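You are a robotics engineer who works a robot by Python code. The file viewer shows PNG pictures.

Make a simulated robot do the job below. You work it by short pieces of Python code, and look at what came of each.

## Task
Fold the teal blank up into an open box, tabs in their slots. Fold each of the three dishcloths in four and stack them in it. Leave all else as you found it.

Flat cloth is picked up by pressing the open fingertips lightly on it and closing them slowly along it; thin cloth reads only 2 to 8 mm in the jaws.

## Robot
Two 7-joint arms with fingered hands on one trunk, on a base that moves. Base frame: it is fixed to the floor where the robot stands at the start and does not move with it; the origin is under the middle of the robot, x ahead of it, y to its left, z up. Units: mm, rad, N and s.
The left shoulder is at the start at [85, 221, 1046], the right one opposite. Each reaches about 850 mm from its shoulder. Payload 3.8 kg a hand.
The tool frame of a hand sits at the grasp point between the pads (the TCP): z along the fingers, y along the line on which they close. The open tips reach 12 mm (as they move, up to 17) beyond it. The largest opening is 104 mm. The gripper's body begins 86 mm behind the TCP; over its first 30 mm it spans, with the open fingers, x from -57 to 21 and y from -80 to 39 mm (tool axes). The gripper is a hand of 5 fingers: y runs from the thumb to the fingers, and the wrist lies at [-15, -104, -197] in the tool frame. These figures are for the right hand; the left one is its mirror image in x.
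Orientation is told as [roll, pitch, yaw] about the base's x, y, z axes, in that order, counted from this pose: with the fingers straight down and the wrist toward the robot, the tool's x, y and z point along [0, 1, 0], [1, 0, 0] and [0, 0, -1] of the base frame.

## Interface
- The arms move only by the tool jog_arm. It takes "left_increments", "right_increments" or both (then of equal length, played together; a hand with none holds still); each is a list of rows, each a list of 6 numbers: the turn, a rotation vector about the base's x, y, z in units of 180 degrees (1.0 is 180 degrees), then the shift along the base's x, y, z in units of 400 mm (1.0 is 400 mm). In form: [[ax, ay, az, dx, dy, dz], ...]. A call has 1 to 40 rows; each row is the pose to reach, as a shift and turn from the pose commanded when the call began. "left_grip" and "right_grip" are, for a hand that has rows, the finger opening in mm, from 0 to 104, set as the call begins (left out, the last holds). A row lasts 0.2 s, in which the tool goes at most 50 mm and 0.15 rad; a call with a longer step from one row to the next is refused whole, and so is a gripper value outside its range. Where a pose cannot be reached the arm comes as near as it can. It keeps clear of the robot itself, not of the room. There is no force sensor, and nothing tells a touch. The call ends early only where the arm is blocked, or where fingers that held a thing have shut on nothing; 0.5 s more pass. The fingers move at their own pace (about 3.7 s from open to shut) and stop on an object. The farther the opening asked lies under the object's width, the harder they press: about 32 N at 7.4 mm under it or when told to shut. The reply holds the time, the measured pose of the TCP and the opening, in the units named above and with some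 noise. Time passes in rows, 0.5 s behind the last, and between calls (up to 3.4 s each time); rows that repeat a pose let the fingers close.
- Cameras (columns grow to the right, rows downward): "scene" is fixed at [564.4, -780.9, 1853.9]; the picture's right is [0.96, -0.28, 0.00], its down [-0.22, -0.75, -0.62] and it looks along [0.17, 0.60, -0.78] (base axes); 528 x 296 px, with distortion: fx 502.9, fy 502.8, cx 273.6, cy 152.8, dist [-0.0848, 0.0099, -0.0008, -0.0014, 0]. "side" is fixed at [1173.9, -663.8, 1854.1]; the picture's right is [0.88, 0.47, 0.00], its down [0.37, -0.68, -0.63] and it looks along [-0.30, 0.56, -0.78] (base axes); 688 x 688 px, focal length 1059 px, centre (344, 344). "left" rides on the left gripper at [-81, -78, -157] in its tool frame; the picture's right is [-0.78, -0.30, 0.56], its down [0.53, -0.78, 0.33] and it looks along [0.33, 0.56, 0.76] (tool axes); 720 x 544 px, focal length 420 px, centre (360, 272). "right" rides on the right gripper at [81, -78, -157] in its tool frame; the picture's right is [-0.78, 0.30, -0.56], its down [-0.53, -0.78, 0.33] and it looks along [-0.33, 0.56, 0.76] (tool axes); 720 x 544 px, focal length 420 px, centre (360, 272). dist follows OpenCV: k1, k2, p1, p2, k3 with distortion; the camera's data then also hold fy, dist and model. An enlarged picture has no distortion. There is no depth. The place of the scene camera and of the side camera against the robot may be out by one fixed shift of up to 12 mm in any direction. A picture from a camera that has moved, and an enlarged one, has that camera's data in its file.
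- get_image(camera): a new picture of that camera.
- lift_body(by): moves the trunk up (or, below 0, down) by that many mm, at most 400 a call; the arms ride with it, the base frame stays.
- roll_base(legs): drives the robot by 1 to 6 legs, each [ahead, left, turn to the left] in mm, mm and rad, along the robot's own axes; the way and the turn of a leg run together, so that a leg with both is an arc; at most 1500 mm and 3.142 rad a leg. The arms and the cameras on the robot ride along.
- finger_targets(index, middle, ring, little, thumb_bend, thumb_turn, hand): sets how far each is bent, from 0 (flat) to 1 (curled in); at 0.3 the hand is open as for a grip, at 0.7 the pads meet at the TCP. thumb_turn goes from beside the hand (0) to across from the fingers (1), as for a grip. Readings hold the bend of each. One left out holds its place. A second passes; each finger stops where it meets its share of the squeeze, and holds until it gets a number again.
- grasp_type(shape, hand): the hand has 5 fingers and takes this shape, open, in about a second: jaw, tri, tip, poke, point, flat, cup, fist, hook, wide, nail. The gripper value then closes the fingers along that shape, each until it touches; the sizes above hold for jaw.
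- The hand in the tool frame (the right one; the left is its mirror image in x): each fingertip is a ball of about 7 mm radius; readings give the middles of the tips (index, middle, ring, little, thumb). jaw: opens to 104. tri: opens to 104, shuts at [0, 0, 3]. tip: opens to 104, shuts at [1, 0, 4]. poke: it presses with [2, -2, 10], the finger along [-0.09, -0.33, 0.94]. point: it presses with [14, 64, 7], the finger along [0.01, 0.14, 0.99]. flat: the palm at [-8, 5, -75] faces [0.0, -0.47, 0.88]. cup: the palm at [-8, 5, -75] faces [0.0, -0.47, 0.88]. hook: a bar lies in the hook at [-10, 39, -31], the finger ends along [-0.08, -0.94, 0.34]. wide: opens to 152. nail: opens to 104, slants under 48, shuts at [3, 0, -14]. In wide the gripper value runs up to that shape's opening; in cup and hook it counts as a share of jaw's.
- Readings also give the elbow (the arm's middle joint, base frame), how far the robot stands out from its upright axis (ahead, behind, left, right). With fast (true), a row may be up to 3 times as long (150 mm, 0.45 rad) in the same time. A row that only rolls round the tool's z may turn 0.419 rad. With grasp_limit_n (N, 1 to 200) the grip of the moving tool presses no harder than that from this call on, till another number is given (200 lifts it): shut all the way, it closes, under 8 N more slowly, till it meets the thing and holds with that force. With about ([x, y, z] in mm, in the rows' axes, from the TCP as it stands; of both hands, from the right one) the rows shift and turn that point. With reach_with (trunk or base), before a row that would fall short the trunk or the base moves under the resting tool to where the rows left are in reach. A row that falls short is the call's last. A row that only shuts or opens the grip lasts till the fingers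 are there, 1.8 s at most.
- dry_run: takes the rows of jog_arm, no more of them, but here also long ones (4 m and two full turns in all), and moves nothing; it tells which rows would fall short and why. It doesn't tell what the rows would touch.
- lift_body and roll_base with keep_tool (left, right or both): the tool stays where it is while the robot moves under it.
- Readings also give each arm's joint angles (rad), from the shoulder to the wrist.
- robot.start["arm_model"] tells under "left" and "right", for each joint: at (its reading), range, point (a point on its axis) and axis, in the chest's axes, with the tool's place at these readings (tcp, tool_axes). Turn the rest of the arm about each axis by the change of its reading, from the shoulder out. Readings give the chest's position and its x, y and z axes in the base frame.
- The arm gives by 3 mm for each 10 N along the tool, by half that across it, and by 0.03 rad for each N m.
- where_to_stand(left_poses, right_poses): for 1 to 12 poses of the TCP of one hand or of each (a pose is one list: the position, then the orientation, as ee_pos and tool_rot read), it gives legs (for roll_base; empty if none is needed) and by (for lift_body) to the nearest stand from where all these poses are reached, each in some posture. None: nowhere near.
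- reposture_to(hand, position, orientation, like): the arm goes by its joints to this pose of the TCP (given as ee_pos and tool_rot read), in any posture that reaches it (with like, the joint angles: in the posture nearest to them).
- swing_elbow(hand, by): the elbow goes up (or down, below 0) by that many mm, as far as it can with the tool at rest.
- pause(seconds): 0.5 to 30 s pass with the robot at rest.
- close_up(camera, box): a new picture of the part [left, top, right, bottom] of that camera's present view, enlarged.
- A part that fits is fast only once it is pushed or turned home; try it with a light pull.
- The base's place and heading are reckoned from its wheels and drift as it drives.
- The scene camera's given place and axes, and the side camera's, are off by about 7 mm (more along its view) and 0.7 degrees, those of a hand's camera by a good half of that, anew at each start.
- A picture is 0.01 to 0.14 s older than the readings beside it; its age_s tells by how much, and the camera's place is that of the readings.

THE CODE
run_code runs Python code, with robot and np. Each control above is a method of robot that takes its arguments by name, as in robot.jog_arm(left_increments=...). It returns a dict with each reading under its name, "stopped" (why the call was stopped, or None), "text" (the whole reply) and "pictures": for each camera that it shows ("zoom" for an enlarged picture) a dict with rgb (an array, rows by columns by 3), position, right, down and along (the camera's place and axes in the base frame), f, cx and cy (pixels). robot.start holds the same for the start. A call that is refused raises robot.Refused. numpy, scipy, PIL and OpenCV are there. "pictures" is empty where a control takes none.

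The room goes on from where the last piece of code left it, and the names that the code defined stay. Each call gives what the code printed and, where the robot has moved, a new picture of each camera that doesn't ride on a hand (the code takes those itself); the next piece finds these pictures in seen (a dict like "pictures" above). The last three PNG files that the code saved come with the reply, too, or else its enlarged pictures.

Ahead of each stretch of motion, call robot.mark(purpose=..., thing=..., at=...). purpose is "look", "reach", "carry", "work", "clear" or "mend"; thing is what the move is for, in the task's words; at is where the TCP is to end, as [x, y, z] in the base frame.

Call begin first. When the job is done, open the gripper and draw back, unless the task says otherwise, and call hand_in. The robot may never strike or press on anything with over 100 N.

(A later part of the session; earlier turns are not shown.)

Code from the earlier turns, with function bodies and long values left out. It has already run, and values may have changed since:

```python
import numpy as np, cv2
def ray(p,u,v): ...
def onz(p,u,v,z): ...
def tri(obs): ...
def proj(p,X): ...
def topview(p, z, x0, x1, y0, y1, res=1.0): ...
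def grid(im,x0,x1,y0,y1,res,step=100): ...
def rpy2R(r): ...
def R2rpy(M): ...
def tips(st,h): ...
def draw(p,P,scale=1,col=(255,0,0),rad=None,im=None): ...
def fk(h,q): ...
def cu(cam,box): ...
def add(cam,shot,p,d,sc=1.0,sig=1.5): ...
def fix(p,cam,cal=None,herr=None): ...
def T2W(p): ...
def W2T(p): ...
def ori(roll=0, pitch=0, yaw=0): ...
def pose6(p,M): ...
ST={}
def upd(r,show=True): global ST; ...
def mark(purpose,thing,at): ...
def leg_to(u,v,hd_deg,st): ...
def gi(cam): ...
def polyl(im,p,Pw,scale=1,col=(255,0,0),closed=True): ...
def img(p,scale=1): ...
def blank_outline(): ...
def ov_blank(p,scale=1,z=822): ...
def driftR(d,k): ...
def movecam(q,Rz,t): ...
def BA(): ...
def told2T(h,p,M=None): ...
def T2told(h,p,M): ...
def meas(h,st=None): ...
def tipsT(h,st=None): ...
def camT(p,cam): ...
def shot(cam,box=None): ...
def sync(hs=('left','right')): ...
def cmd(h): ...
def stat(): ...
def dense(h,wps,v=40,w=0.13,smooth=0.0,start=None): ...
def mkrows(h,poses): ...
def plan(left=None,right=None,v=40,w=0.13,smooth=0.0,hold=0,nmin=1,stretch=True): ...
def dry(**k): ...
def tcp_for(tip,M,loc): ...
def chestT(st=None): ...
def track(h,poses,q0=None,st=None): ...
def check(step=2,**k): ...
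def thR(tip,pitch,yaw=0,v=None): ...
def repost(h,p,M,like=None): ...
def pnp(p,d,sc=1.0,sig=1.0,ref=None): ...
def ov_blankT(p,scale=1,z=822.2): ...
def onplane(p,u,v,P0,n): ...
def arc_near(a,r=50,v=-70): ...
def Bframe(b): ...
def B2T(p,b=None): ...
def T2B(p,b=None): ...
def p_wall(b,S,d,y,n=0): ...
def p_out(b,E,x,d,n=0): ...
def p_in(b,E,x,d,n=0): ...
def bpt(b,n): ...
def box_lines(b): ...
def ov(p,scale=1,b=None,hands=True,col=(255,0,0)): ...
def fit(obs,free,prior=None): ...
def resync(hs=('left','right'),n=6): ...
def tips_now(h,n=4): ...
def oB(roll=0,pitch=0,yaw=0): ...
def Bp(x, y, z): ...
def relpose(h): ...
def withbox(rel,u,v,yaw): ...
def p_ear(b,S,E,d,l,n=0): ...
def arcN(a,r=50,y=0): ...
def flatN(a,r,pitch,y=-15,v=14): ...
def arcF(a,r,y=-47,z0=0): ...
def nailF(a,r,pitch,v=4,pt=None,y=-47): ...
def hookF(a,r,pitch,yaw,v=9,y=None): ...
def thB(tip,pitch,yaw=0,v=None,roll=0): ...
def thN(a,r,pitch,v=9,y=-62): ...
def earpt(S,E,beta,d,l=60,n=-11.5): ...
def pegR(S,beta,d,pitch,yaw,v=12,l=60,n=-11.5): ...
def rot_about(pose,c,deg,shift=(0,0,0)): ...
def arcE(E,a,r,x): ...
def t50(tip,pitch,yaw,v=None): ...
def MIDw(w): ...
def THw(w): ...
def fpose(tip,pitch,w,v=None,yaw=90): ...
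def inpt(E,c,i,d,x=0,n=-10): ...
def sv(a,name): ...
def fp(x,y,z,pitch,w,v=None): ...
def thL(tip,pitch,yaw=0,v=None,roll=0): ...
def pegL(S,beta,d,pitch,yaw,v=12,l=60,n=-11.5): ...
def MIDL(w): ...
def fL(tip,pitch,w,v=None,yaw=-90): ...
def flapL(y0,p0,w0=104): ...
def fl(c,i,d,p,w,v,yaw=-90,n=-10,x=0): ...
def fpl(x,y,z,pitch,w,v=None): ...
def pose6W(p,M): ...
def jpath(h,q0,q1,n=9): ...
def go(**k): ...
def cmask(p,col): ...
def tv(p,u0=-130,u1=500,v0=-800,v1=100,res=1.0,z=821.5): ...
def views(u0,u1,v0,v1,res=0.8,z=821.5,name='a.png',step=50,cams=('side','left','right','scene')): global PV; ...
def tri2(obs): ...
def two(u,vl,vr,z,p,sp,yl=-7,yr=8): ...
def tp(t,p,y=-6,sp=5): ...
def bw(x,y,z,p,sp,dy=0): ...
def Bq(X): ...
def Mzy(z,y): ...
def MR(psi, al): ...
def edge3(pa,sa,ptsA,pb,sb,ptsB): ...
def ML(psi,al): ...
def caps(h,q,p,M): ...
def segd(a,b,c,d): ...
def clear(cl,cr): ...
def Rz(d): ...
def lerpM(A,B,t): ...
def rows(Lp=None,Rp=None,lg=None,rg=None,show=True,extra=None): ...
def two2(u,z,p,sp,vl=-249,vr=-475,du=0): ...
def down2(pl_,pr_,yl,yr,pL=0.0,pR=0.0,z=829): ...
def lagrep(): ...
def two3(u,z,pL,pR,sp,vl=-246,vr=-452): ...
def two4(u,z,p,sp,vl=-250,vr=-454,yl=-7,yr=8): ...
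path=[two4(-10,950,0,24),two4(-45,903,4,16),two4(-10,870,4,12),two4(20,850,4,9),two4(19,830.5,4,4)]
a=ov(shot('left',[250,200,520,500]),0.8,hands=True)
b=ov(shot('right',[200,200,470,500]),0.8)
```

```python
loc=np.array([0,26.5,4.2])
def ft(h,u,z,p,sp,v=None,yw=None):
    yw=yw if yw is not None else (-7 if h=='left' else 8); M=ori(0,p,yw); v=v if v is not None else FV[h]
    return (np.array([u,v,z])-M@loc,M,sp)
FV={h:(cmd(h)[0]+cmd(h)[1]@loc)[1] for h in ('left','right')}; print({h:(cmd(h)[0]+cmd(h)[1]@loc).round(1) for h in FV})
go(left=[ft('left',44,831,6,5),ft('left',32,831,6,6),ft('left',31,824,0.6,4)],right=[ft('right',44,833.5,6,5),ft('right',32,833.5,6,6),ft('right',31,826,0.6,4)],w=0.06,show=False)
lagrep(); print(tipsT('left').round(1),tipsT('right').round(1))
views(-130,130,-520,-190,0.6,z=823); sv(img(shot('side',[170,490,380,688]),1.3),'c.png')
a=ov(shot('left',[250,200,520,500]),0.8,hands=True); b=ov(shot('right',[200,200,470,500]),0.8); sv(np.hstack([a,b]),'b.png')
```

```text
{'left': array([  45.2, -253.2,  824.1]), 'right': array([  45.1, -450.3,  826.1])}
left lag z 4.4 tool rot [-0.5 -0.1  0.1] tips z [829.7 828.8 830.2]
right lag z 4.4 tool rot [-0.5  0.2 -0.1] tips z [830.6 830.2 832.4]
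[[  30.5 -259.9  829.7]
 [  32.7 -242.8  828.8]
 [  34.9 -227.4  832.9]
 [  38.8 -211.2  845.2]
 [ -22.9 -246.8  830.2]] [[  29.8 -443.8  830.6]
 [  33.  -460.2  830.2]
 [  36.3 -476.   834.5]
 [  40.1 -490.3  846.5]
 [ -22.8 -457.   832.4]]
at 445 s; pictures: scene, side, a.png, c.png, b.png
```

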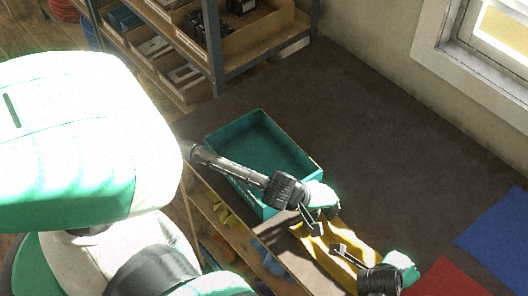

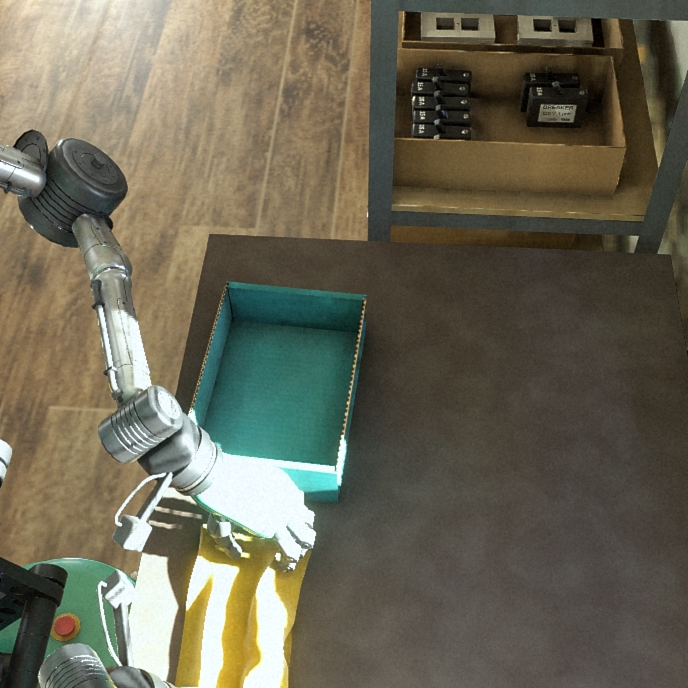

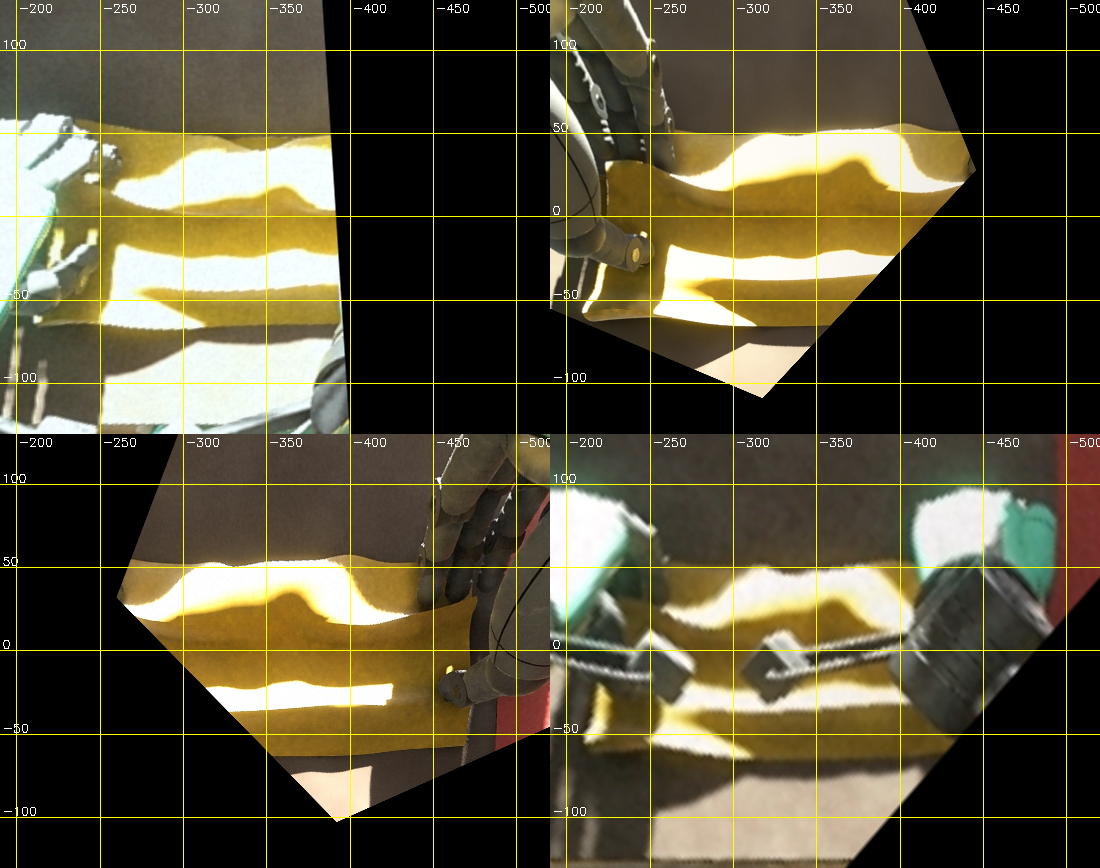

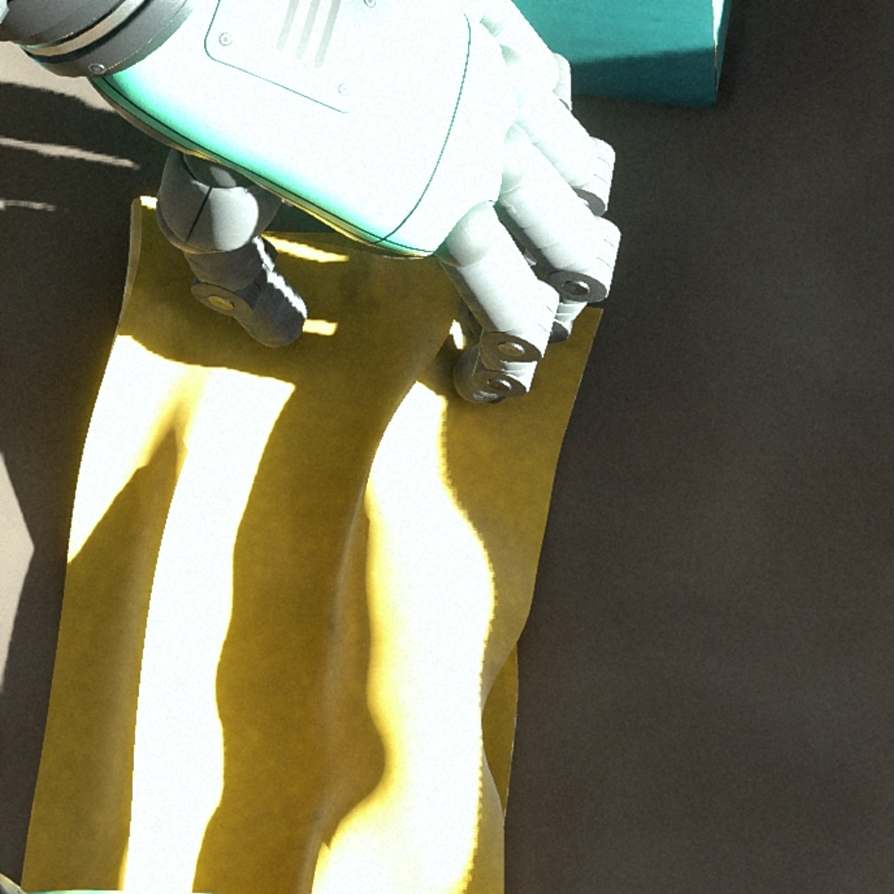

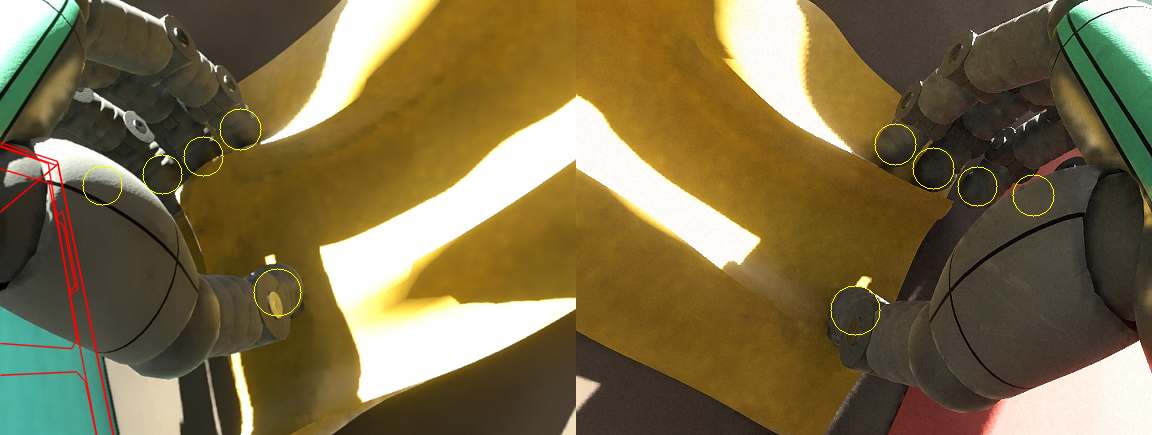

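```python
zL,zR=823.5,825.5
Lp=[ft('left',28,zL,-0.2,5),ft('left',-66,zL,-0.2,10),ft('left',-84,zL,6,7),ft('left',-100,zL,11,6)]
Rp=[ft('right',28,zR,-0.2,5),ft('right',-66,zR,-0.2,10),ft('right',-84,zR,6,7),ft('right',-100,zR,11,6)]
check(step=5,right=Rp)
go(left=Lp[:2],right=Rp[:2],show=False); lagrep()
views(-220,40,-520,-190,0.6,z=823); sv(img(shot('side',[90,470,310,688]),1.3),'c.png')
a=ov(shot('left',[250,200,520,500]),0.8,hands=True); b=ov(shot('right',[200,200,470,500]),0.8); sv(np.hstack([a,b]),'b.png'); stat()
```

```text
right
  0 [  -1. -454.  830.] [0.15, 0.89, -0.54, 2.02, 0.41, -1.02, 0.66] err 0.0 elb [-370. -675. 1051.] d 382
  5 [ -49. -454.  830.] [-0.02, 0.98, -0.49, 2.17, 0.34, -1.0, 0.77] err 0.0 elb [-401. -694. 1069.] d 344
  10 [ -95. -454.  830.] [-0.19, 1.08, -0.44, 2.29, 0.27, -0.98, 0.88] err 0.0 elb [-424. -710. 1093.] d 311
  15 [-125. -454.  835.] [-0.12, 1.1, -0.46, 2.33, 0.47, -1.16, 0.81] err 0.0 elb [-413. -713. 1097.] d 302
left lag z 5.4 tool rot [-0.1 -0.2  0.2] tips z [829.7 829.1 829.6]
right lag z 4.5 tool rot [-0.4  0.2 -0.2] tips z [831.8 829.7 831.2]
left T [ -91.3 -249.6  833. ] [-0.2 -0.3 -7.2] lag [1.  0.3 5.4] [-0.2 -0.1 -0.2] w 42.5 wide [0.55, 0.55, 0.55, 0.54, 0.54, 1.0] q [0.66, 0.5, -1.4, 2.05, 0.06, -1.47, 1.31] elb [-257.   93. 1027.]
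right T [ -91.4 -452.9  834.1] [ 0.2 -0.6  8.2] lag [0.8 1.2 4.5] [ 0.2 -0.3  0.2] w 39.8 wide [0.56, 0.55, 0.54, 0.54, 0.55, 1.0] q [-0.18, 1.09, -0.44, 2.3, 0.27, -0.97, 0.89] elb [-417. -718. 1097.]
t 447.5 base T [-438.7 -242.1] 0.4 chest [-454.6 -243.8 1246.6] bow 3.0 [-317.0, 139.0]
at 448 s; pictures: scene, side, a.png, c.png, b.png
```

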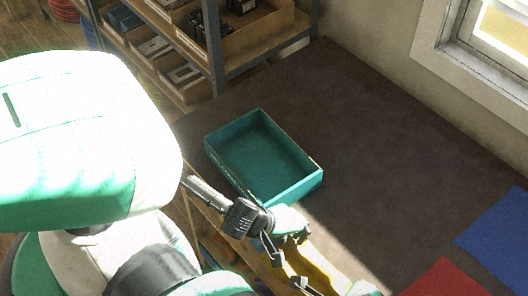

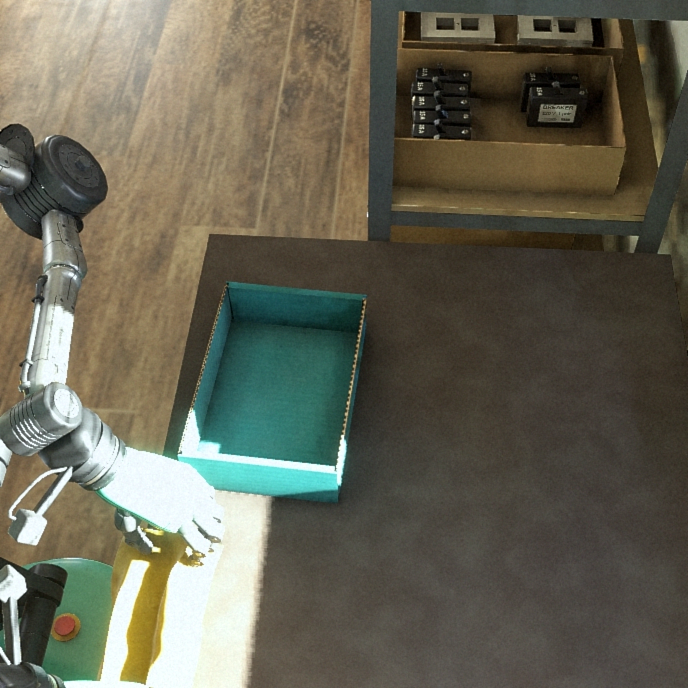

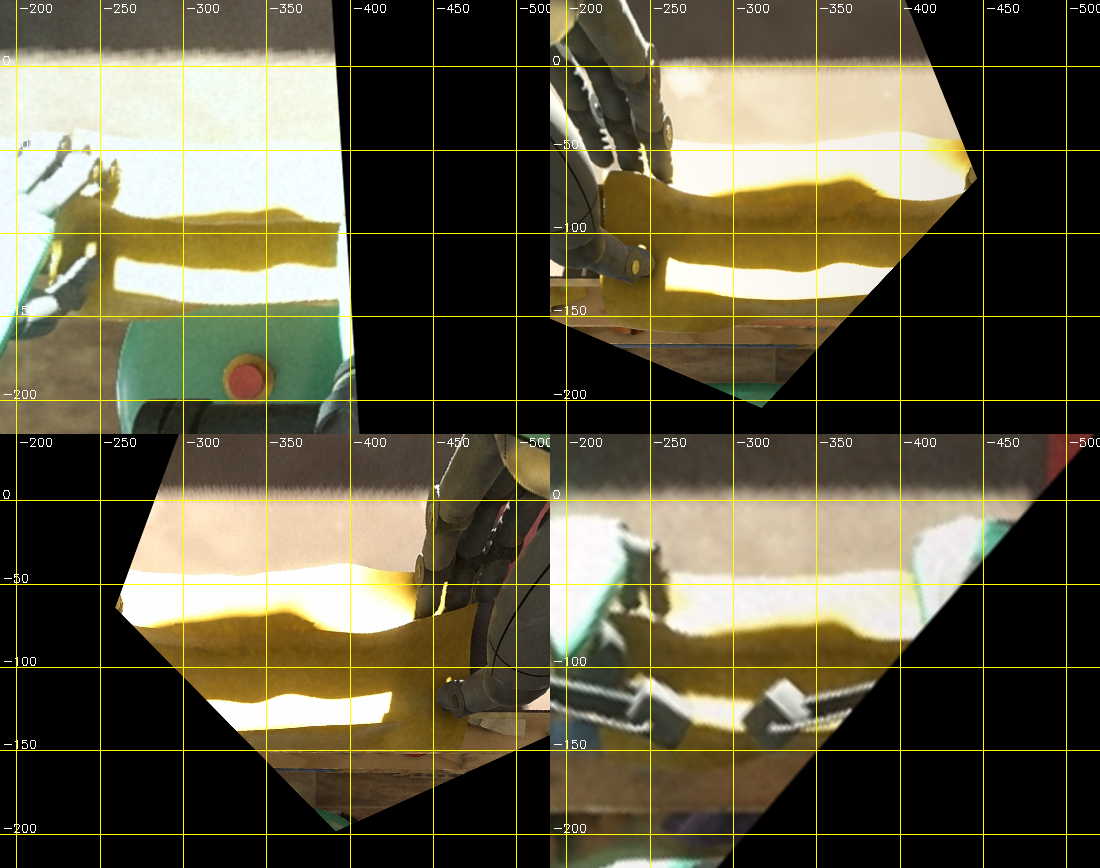

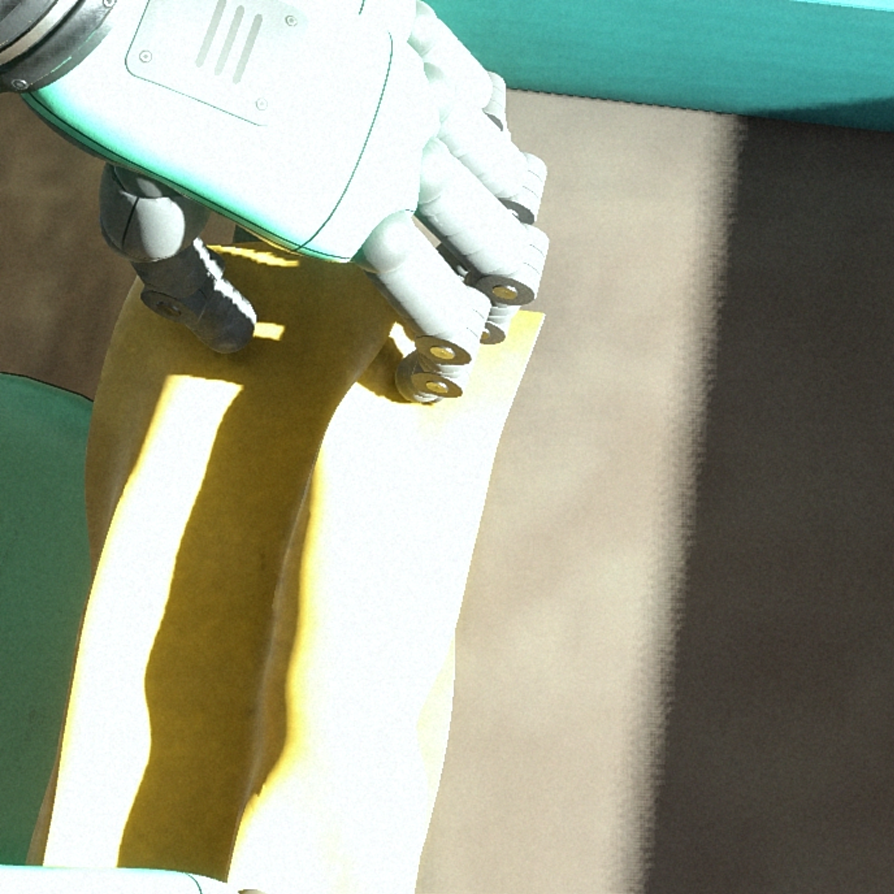

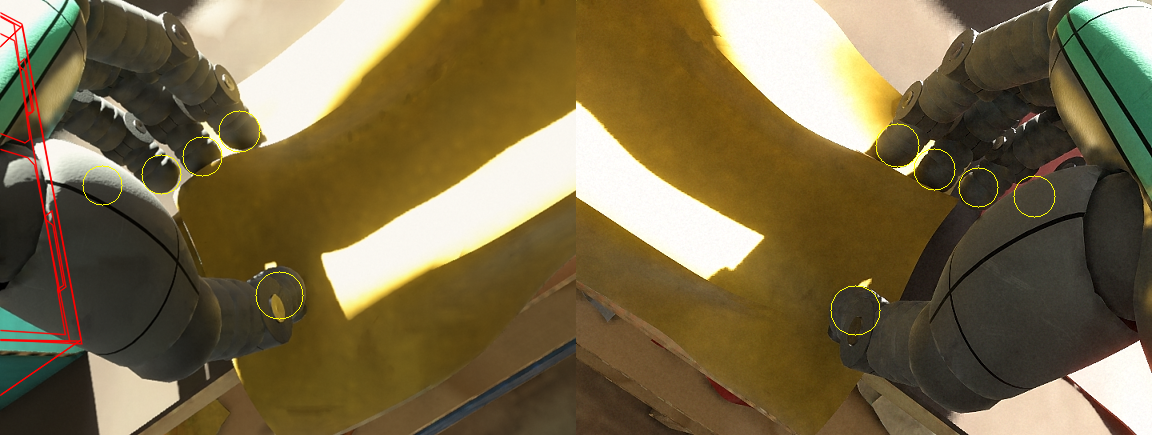

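```python
FV={'left':FV['left']+5,'right':FV['right']+5}
Lp=[ft('left',-76,zL,9,6),ft('left',-100,zL,14,6)]
Rp=[ft('right',-76,zR,9,6),ft('right',-100,zR,14,6)]
go(left=Lp,right=Rp,w=0.07,show=False); lagrep()
views(-220,40,-520,-190,0.6,z=823); sv(img(shot('scene',[250,200,400,296]),2),'c.png')
a=ov(shot('left'),0.8,hands=False); b=ov(shot('right'),0.8,hands=False); sv(np.hstack([a,b]),'b.png'); stat()
```

```text
left lag z 4.7 tool rot [-0.8 -0.2 -0.2] tips z [828.7 829.1 841.9]
right lag z 3.6 tool rot [-1.   0.2  0. ] tips z [829.7 829.  843.8]
left T [-123.2 -245.2  838.7] [-0.1 13.2 -6.8] lag [ 1.4 -0.   4.7] [-0.2 -0.8  0.2] w 40.2 wide [0.56, 0.55, 0.55, 0.54, 0.54, 1.0] q [0.66, 0.48, -1.31, 2.06, 0.32, -1.59, 1.24] elb [-254.   87. 1026.]
right T [-123.8 -448.   839.6] [ 0.2 13.   8. ] lag [0.7 0.7 3.6] [ 0.4 -1.  -0.1] w 39.8 wide [0.55, 0.55, 0.54, 0.54, 0.55, 1.0] q [-0.04, 1.07, -0.49, 2.32, 0.52, -1.22, 0.79] elb [-399. -715. 1092.]
t 449.5 base T [-438.6 -242. ] 0.4 chest [-454.5 -243.7 1246.6] bow 3.0 [-317.0, 139.0]
at 451 s; pictures: scene, side, a.png, c.png, b.png
```

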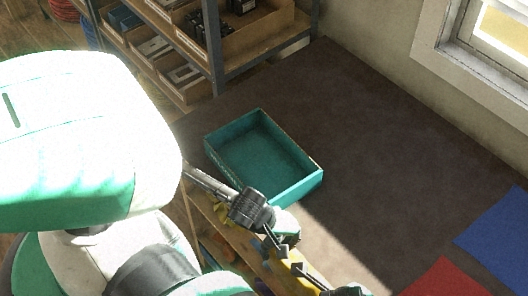

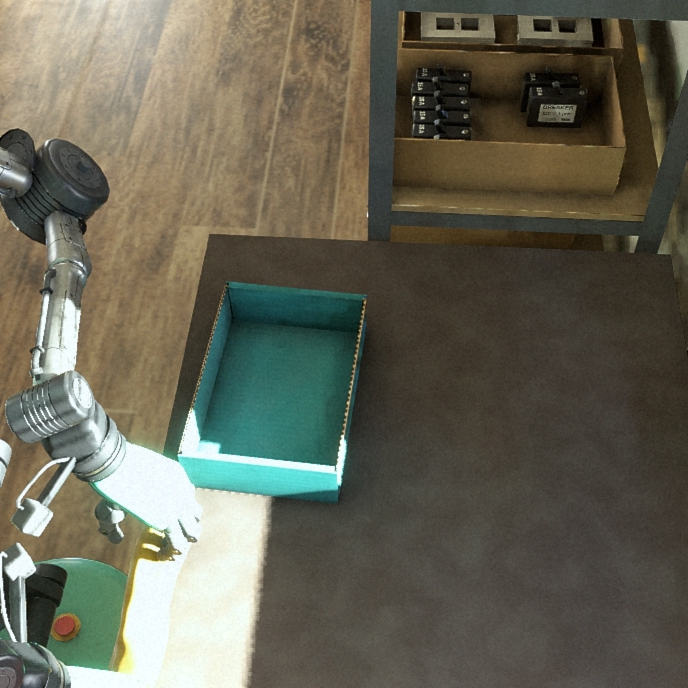

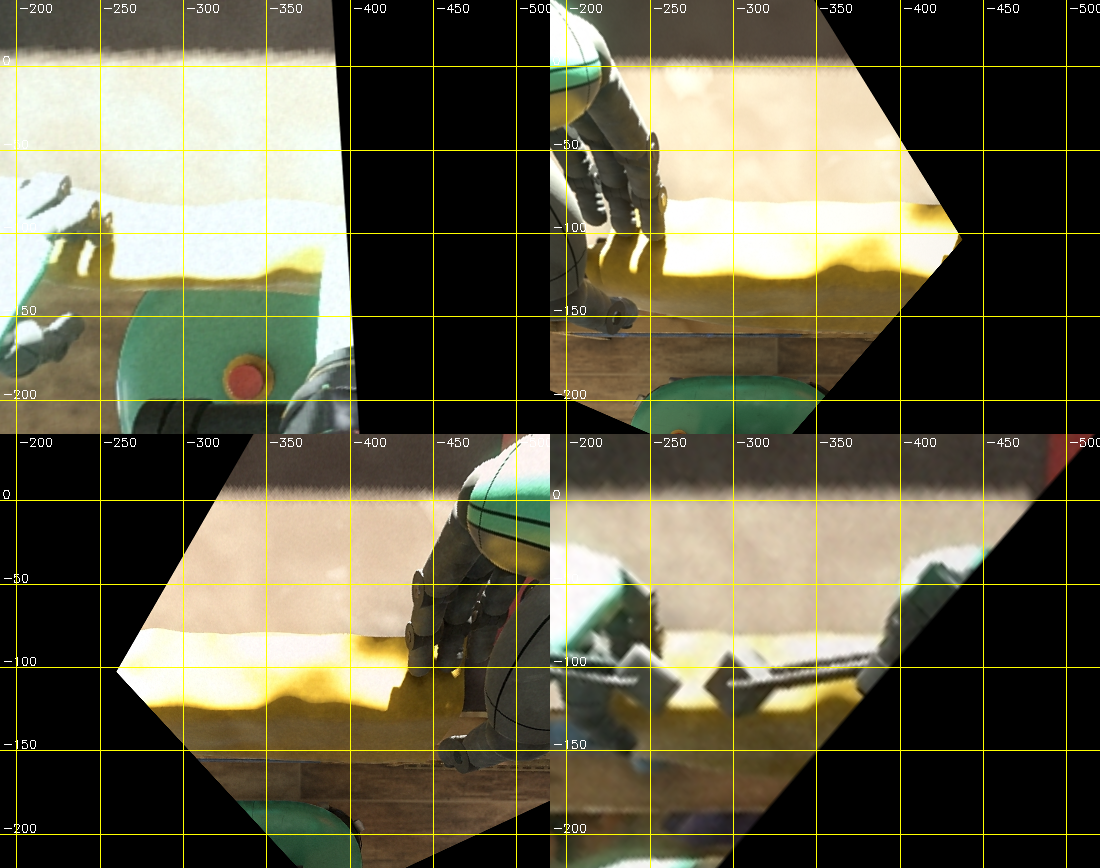

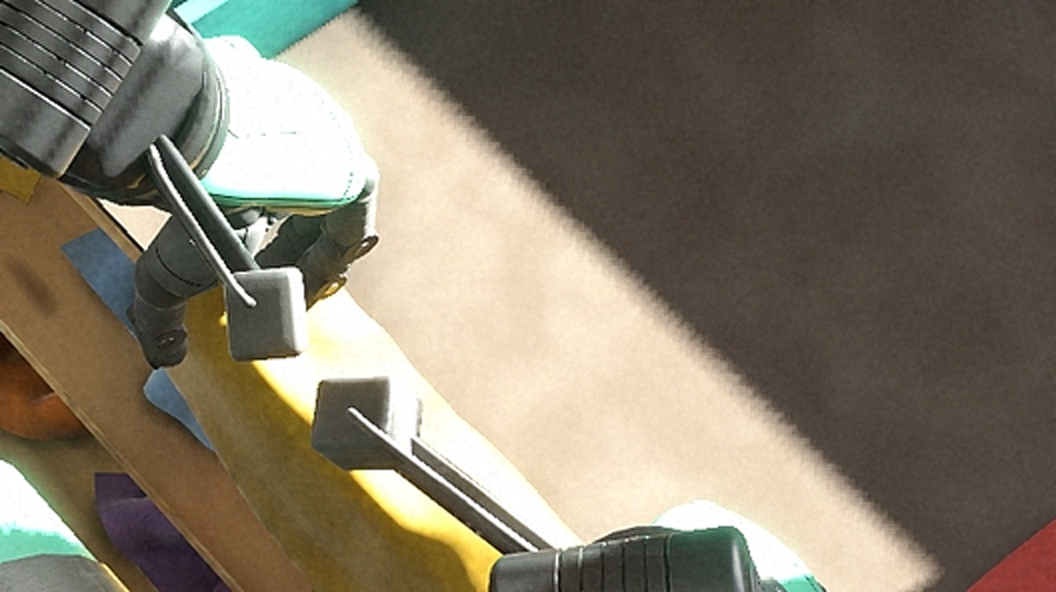

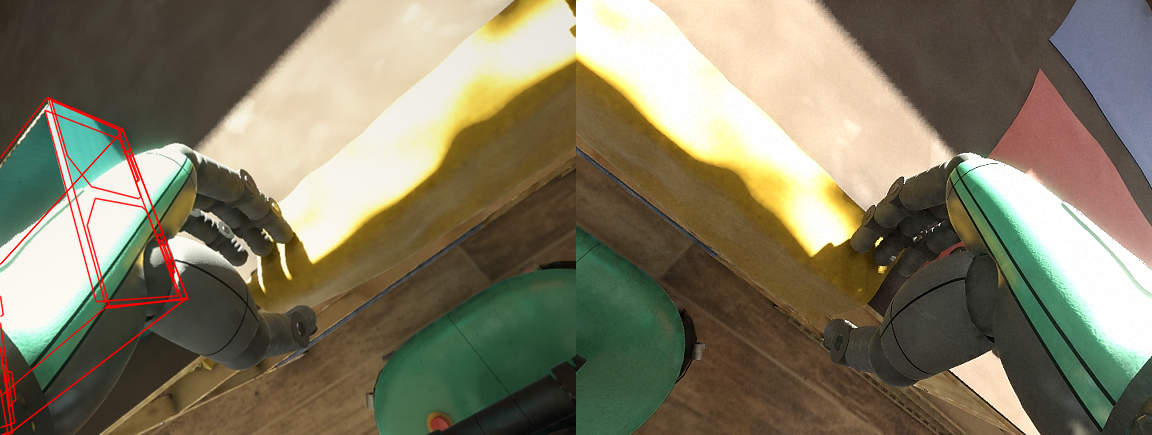

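```python
FV={'left':FV['left']-4,'right':FV['right']-4}
Lp=[ft('left',-90,zL,14,6),ft('left',-20,zL,12,11),ft('left',112,zL,12,14)]
Rp=[ft('right',-90,zR,14,6),ft('right',-20,zR,12,11),ft('right',112,zR,12,14)]
mark('carry','yellow dishcloth',Rp[-1][0])
go(left=Lp,right=Rp,show=False,smooth=0.5); lagrep()
views(-60,200,-520,-190,0.6,z=823); sv(img(shot('side',[220,490,430,688]),1.3),'c.png')
a=ov(shot('left'),0.8,hands=False); b=ov(shot('right'),0.8,hands=False); sv(np.hstack([a,b]),'b.png'); stat()
```

```text
left lag z 5.0 tool rot [-0.5 -0.1  0.2] tips z [828.8 829.6 840.5]
right lag z 4.7 tool rot [-0.6  0.3 -0.1] tips z [830.7 829.9 843.2]
left T [  86.  -249.5  838.1] [-0.1 11.5 -7.3] lag [-1.1 -0.3  5. ] [-0.2 -0.5 -0.2] w 40.2 wide [0.55, 0.54, 0.55, 0.54, 0.54, 1.0] q [0.93, 0.22, -1.17, 1.31, 0.54, -1.27, 0.86] elb [-185.   16. 1068.]
right T [  86.  -452.4  839.8] [ 0.3 11.4  8.1] lag [-1.2  0.4  4.7] [ 0.4 -0.6  0. ] w 39.8 wide [0.54, 0.55, 0.54, 0.54, 0.55, 1.0] q [0.58, 0.62, -0.62, 1.55, 0.63, -1.26, 0.36] elb [-266. -619. 1043.]
t 454.8 base T [-438.6 -242. ] 0.3 chest [-456.2 -243.9 1246.5] bow 2.9 [-317.0, 139.0]
at 455 s; pictures: scene, side, a.png, c.png, b.png
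```

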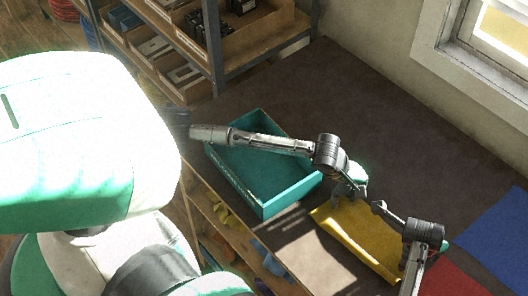

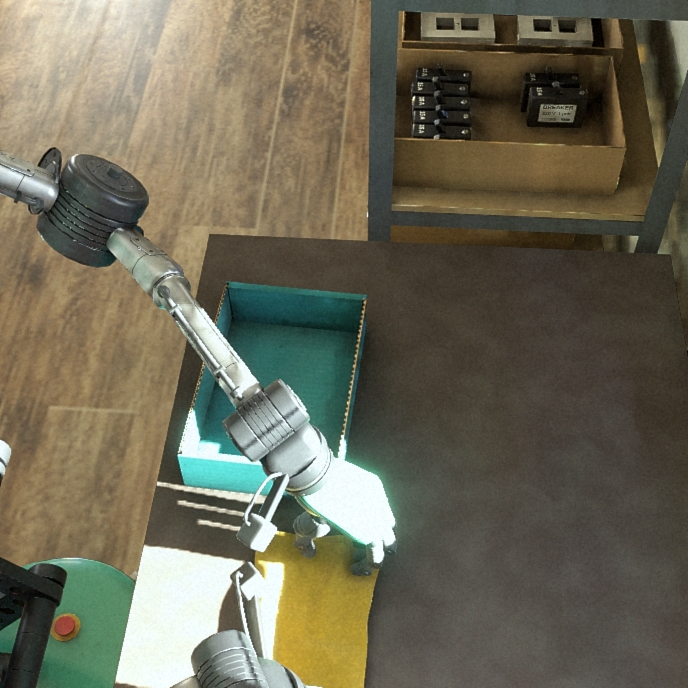

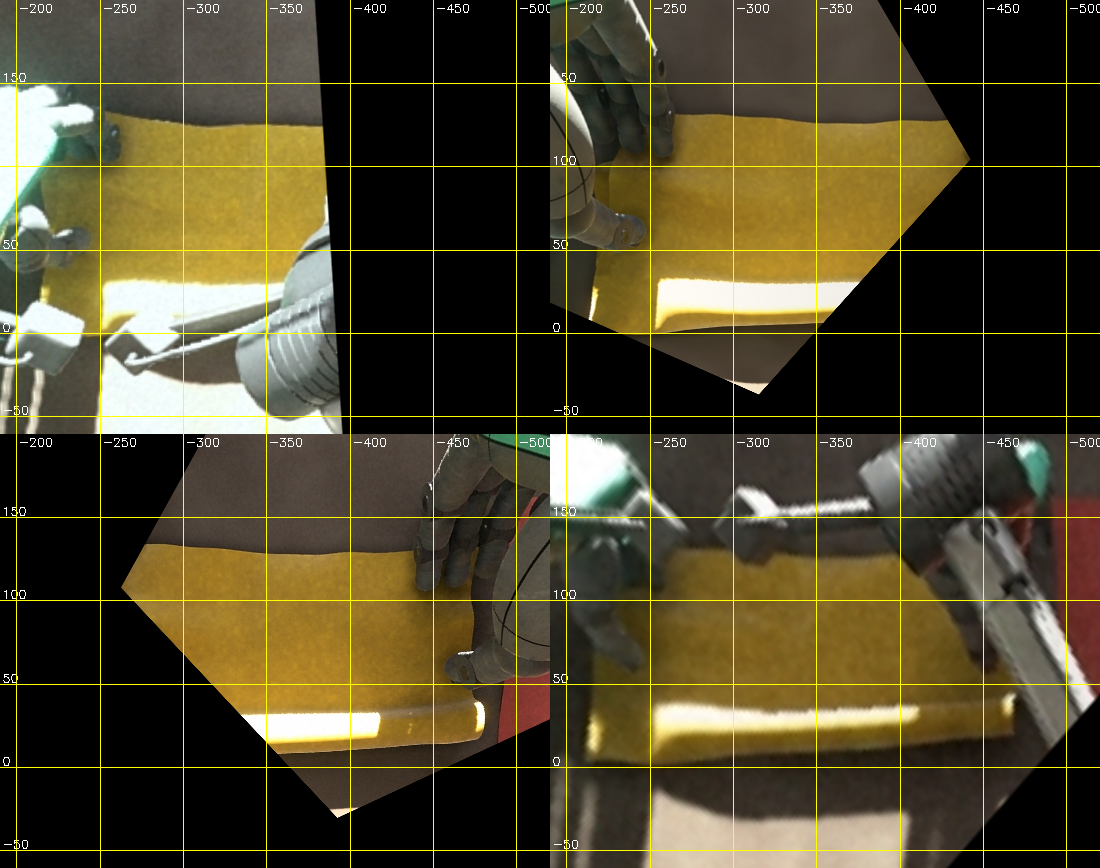

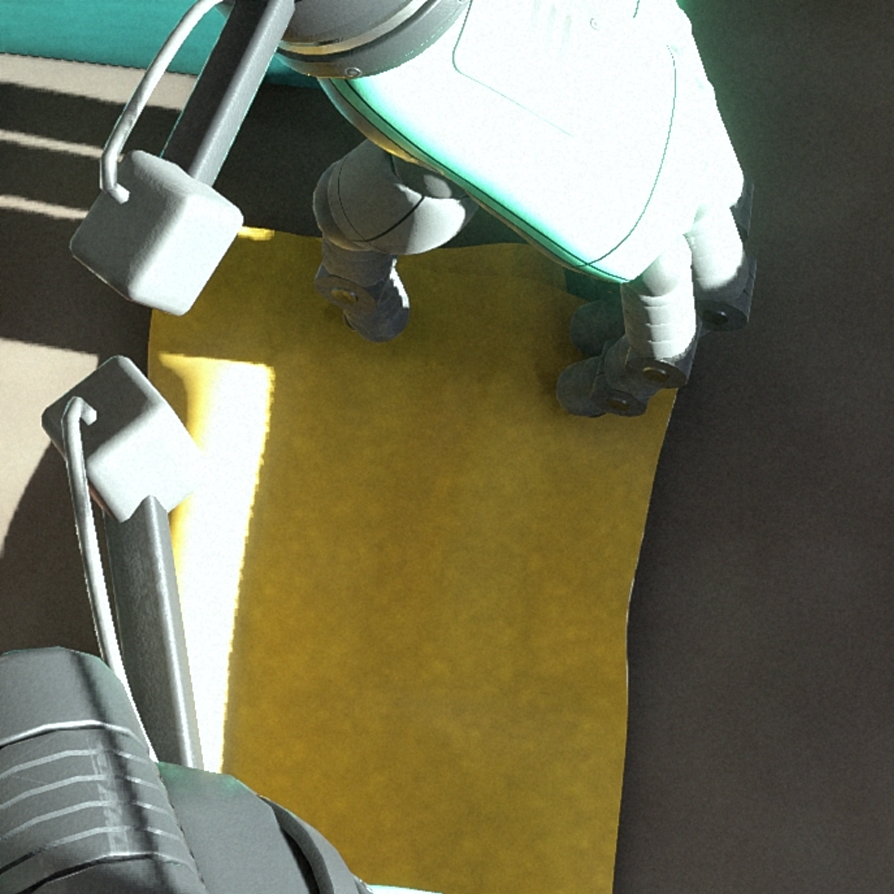

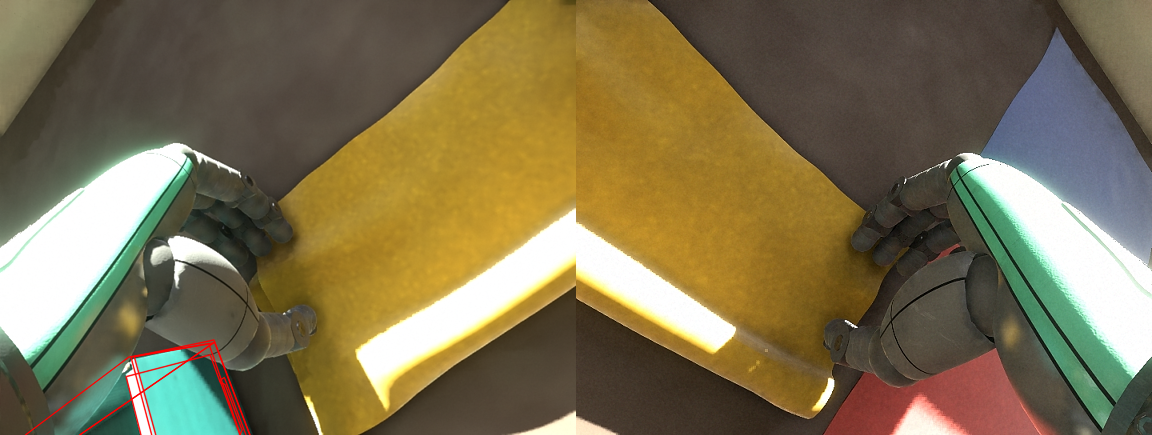

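```python
PL,ML_=cmd('left'); PR,MR_=cmd('right')
mark('reach','yellow dishcloth',[67,-348,829])
go(left=[(PL+[0,0,28],ML_,12),([80,-290,890],ori(0,4,-40),30),([67,-348,885],ori(0,0,-89),25)],right=[(PR+[0,0,28],MR_,12),([45,-525,905],ori(0,0,-20),22)],smooth=0.7,w=0.14,stretch=False,show=False)
upd(robot.grasp_type(shape='tip',hand='left')); print(ST['left_fingertips'])
views(-40,200,-520,-190,0.5,z=823); sv(ov(PV['left'],1.3),'b.png')
```

```text
left T [  66.3 -348.   886.2] [  0.1  -0.1 -89. ] lag [-0.7 -0.   1.2] [-0.1 -0.1 -0. ] w 90.5 tip [0.32, 0.91, 0.93, 0.93, 0.34, 0.98] q [1.07, 0.07, -1.14, 1.03, 1.37, -1.11, -0.84] elb [-160.  -26. 1100.]
right T [  44.9 -524.7  905.5] [  0.4   0.1 -20. ] lag [-0.1  0.3  0.5] [ 0.4 -0.  -0. ] w 40.2 wide [0.54, 0.55, 0.54, 0.54, 0.55, 1.0] q [0.31, 0.86, -0.42, 1.99, 0.39, -1.39, 0.95] elb [-333. -677. 1057.]
t 458.9 base T [-438.6 -242. ] 0.4 chest [-453.8 -244.2 1246. ] bow 3.0 [-317.0, 139.0]
[[-0.2, 58.0, 1.7], [8.6, -2.7, -43.1], [25.4, -8.0, -51.7], [36.0, -8.3, -57.4], [0.2, -59.2, 1.6]]
at 459 s; pictures: scene, side, a.png, b.png
```

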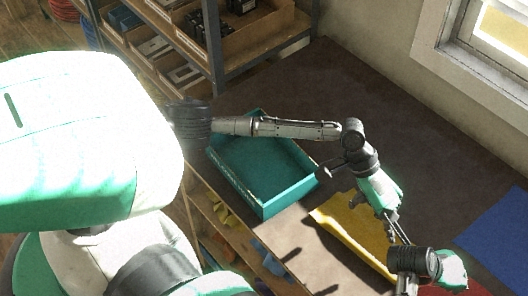

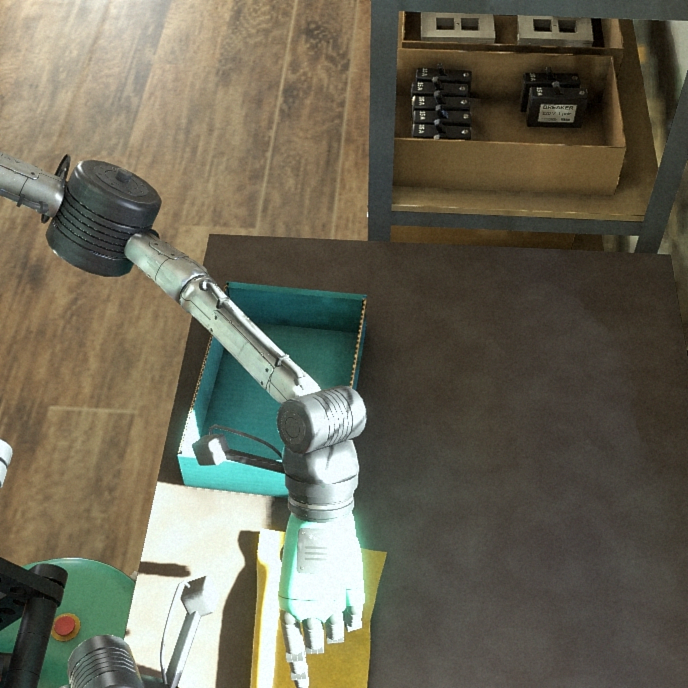

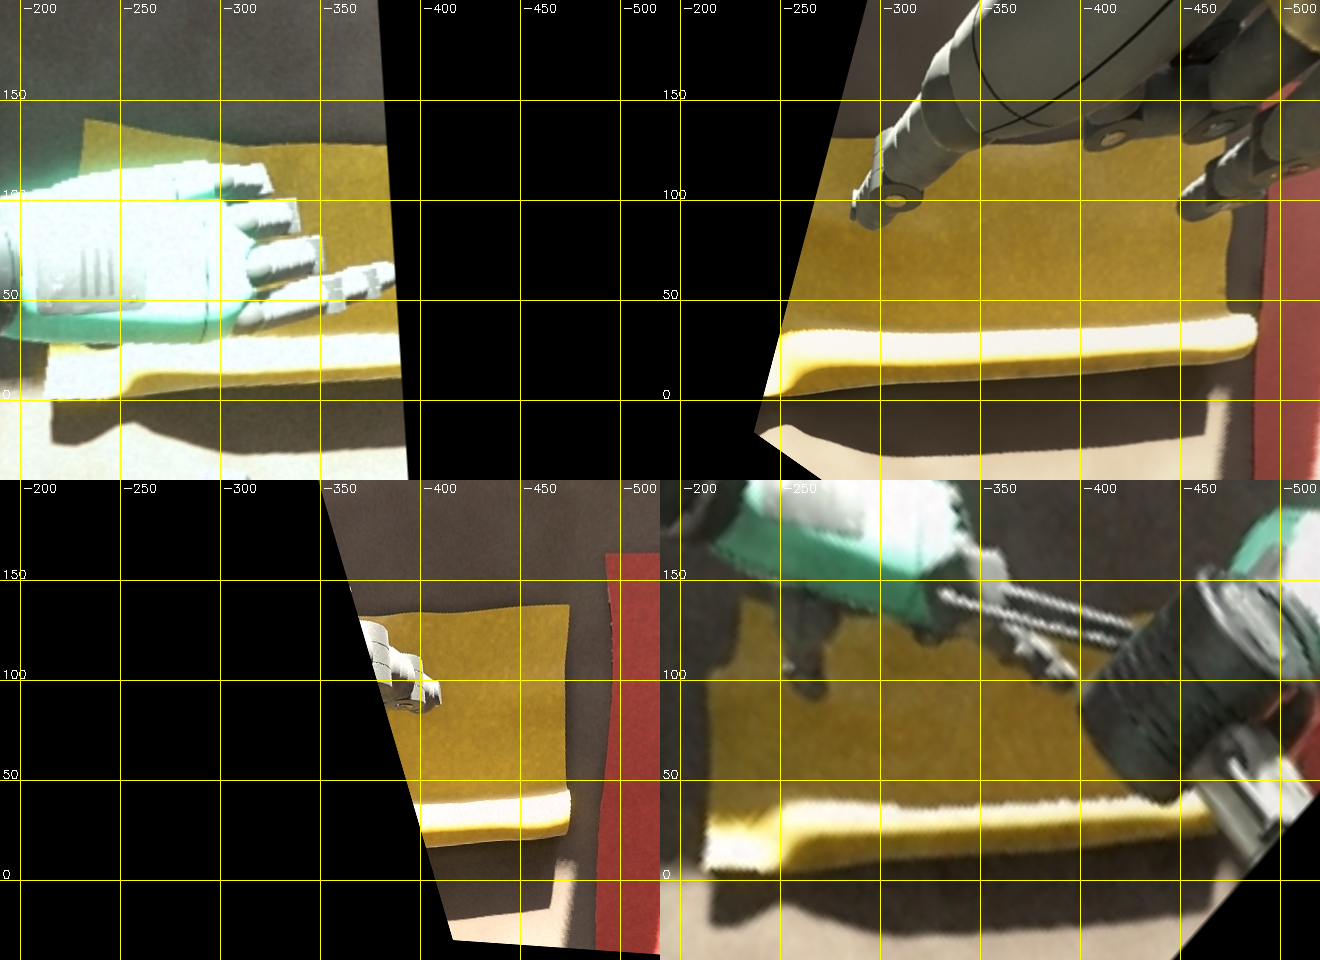

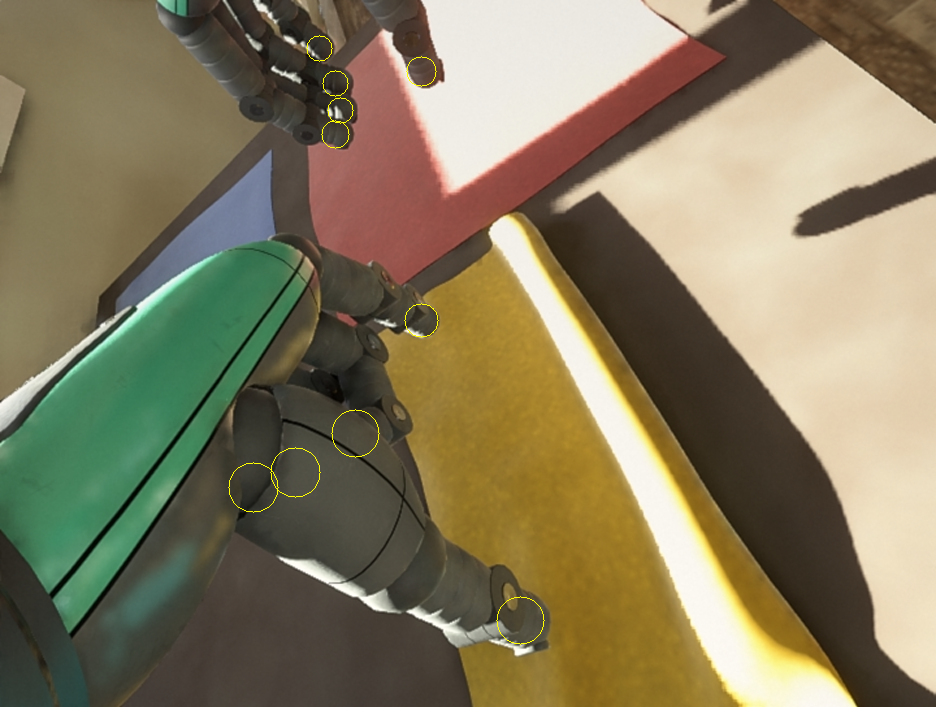

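```python
print(stat())
```

```text
left T [  66.3 -348.   886.2] [  0.1  -0.1 -89. ] lag [-0.7 -0.   1.2] [-0.1 -0.1 -0. ] w 90.5 tip [0.32, 0.91, 0.93, 0.93, 0.34, 0.98] q [1.07, 0.07, -1.14, 1.03, 1.37, -1.11, -0.84] elb [-160.  -26. 1100.]
right T [  44.9 -524.7  905.5] [  0.4   0.1 -20. ] lag [-0.1  0.3  0.5] [ 0.4 -0.  -0. ] w 40.2 wide [0.54, 0.55, 0.54, 0.54, 0.55, 1.0] q [0.31, 0.86, -0.42, 1.99, 0.39, -1.39, 0.95] elb [-333. -677. 1057.]
t 458.9 base T [-438.6 -242. ] 0.4 chest [-453.8 -244.2 1246. ] bow 3.0 [-317.0, 139.0]
None
at 459 s; pictures: none, as the robot has not moved
```

```python
views(-60,220,-520,-170,res=0.7)
sv(img(PV['left']),'b.png'); sv(img(PV['side']),'c.png')
print(np.round(ST['left_fingertips'],1))
```

```text
[[ -0.2  58.    1.7]
 [  8.6  -2.7 -43.1]
 [ 25.4  -8.  -51.7]
 [ 36.   -8.3 -57.4]
 [  0.2 -59.2   1.6]]
at 459 s; pictures: a.png, b.png, c.png
```

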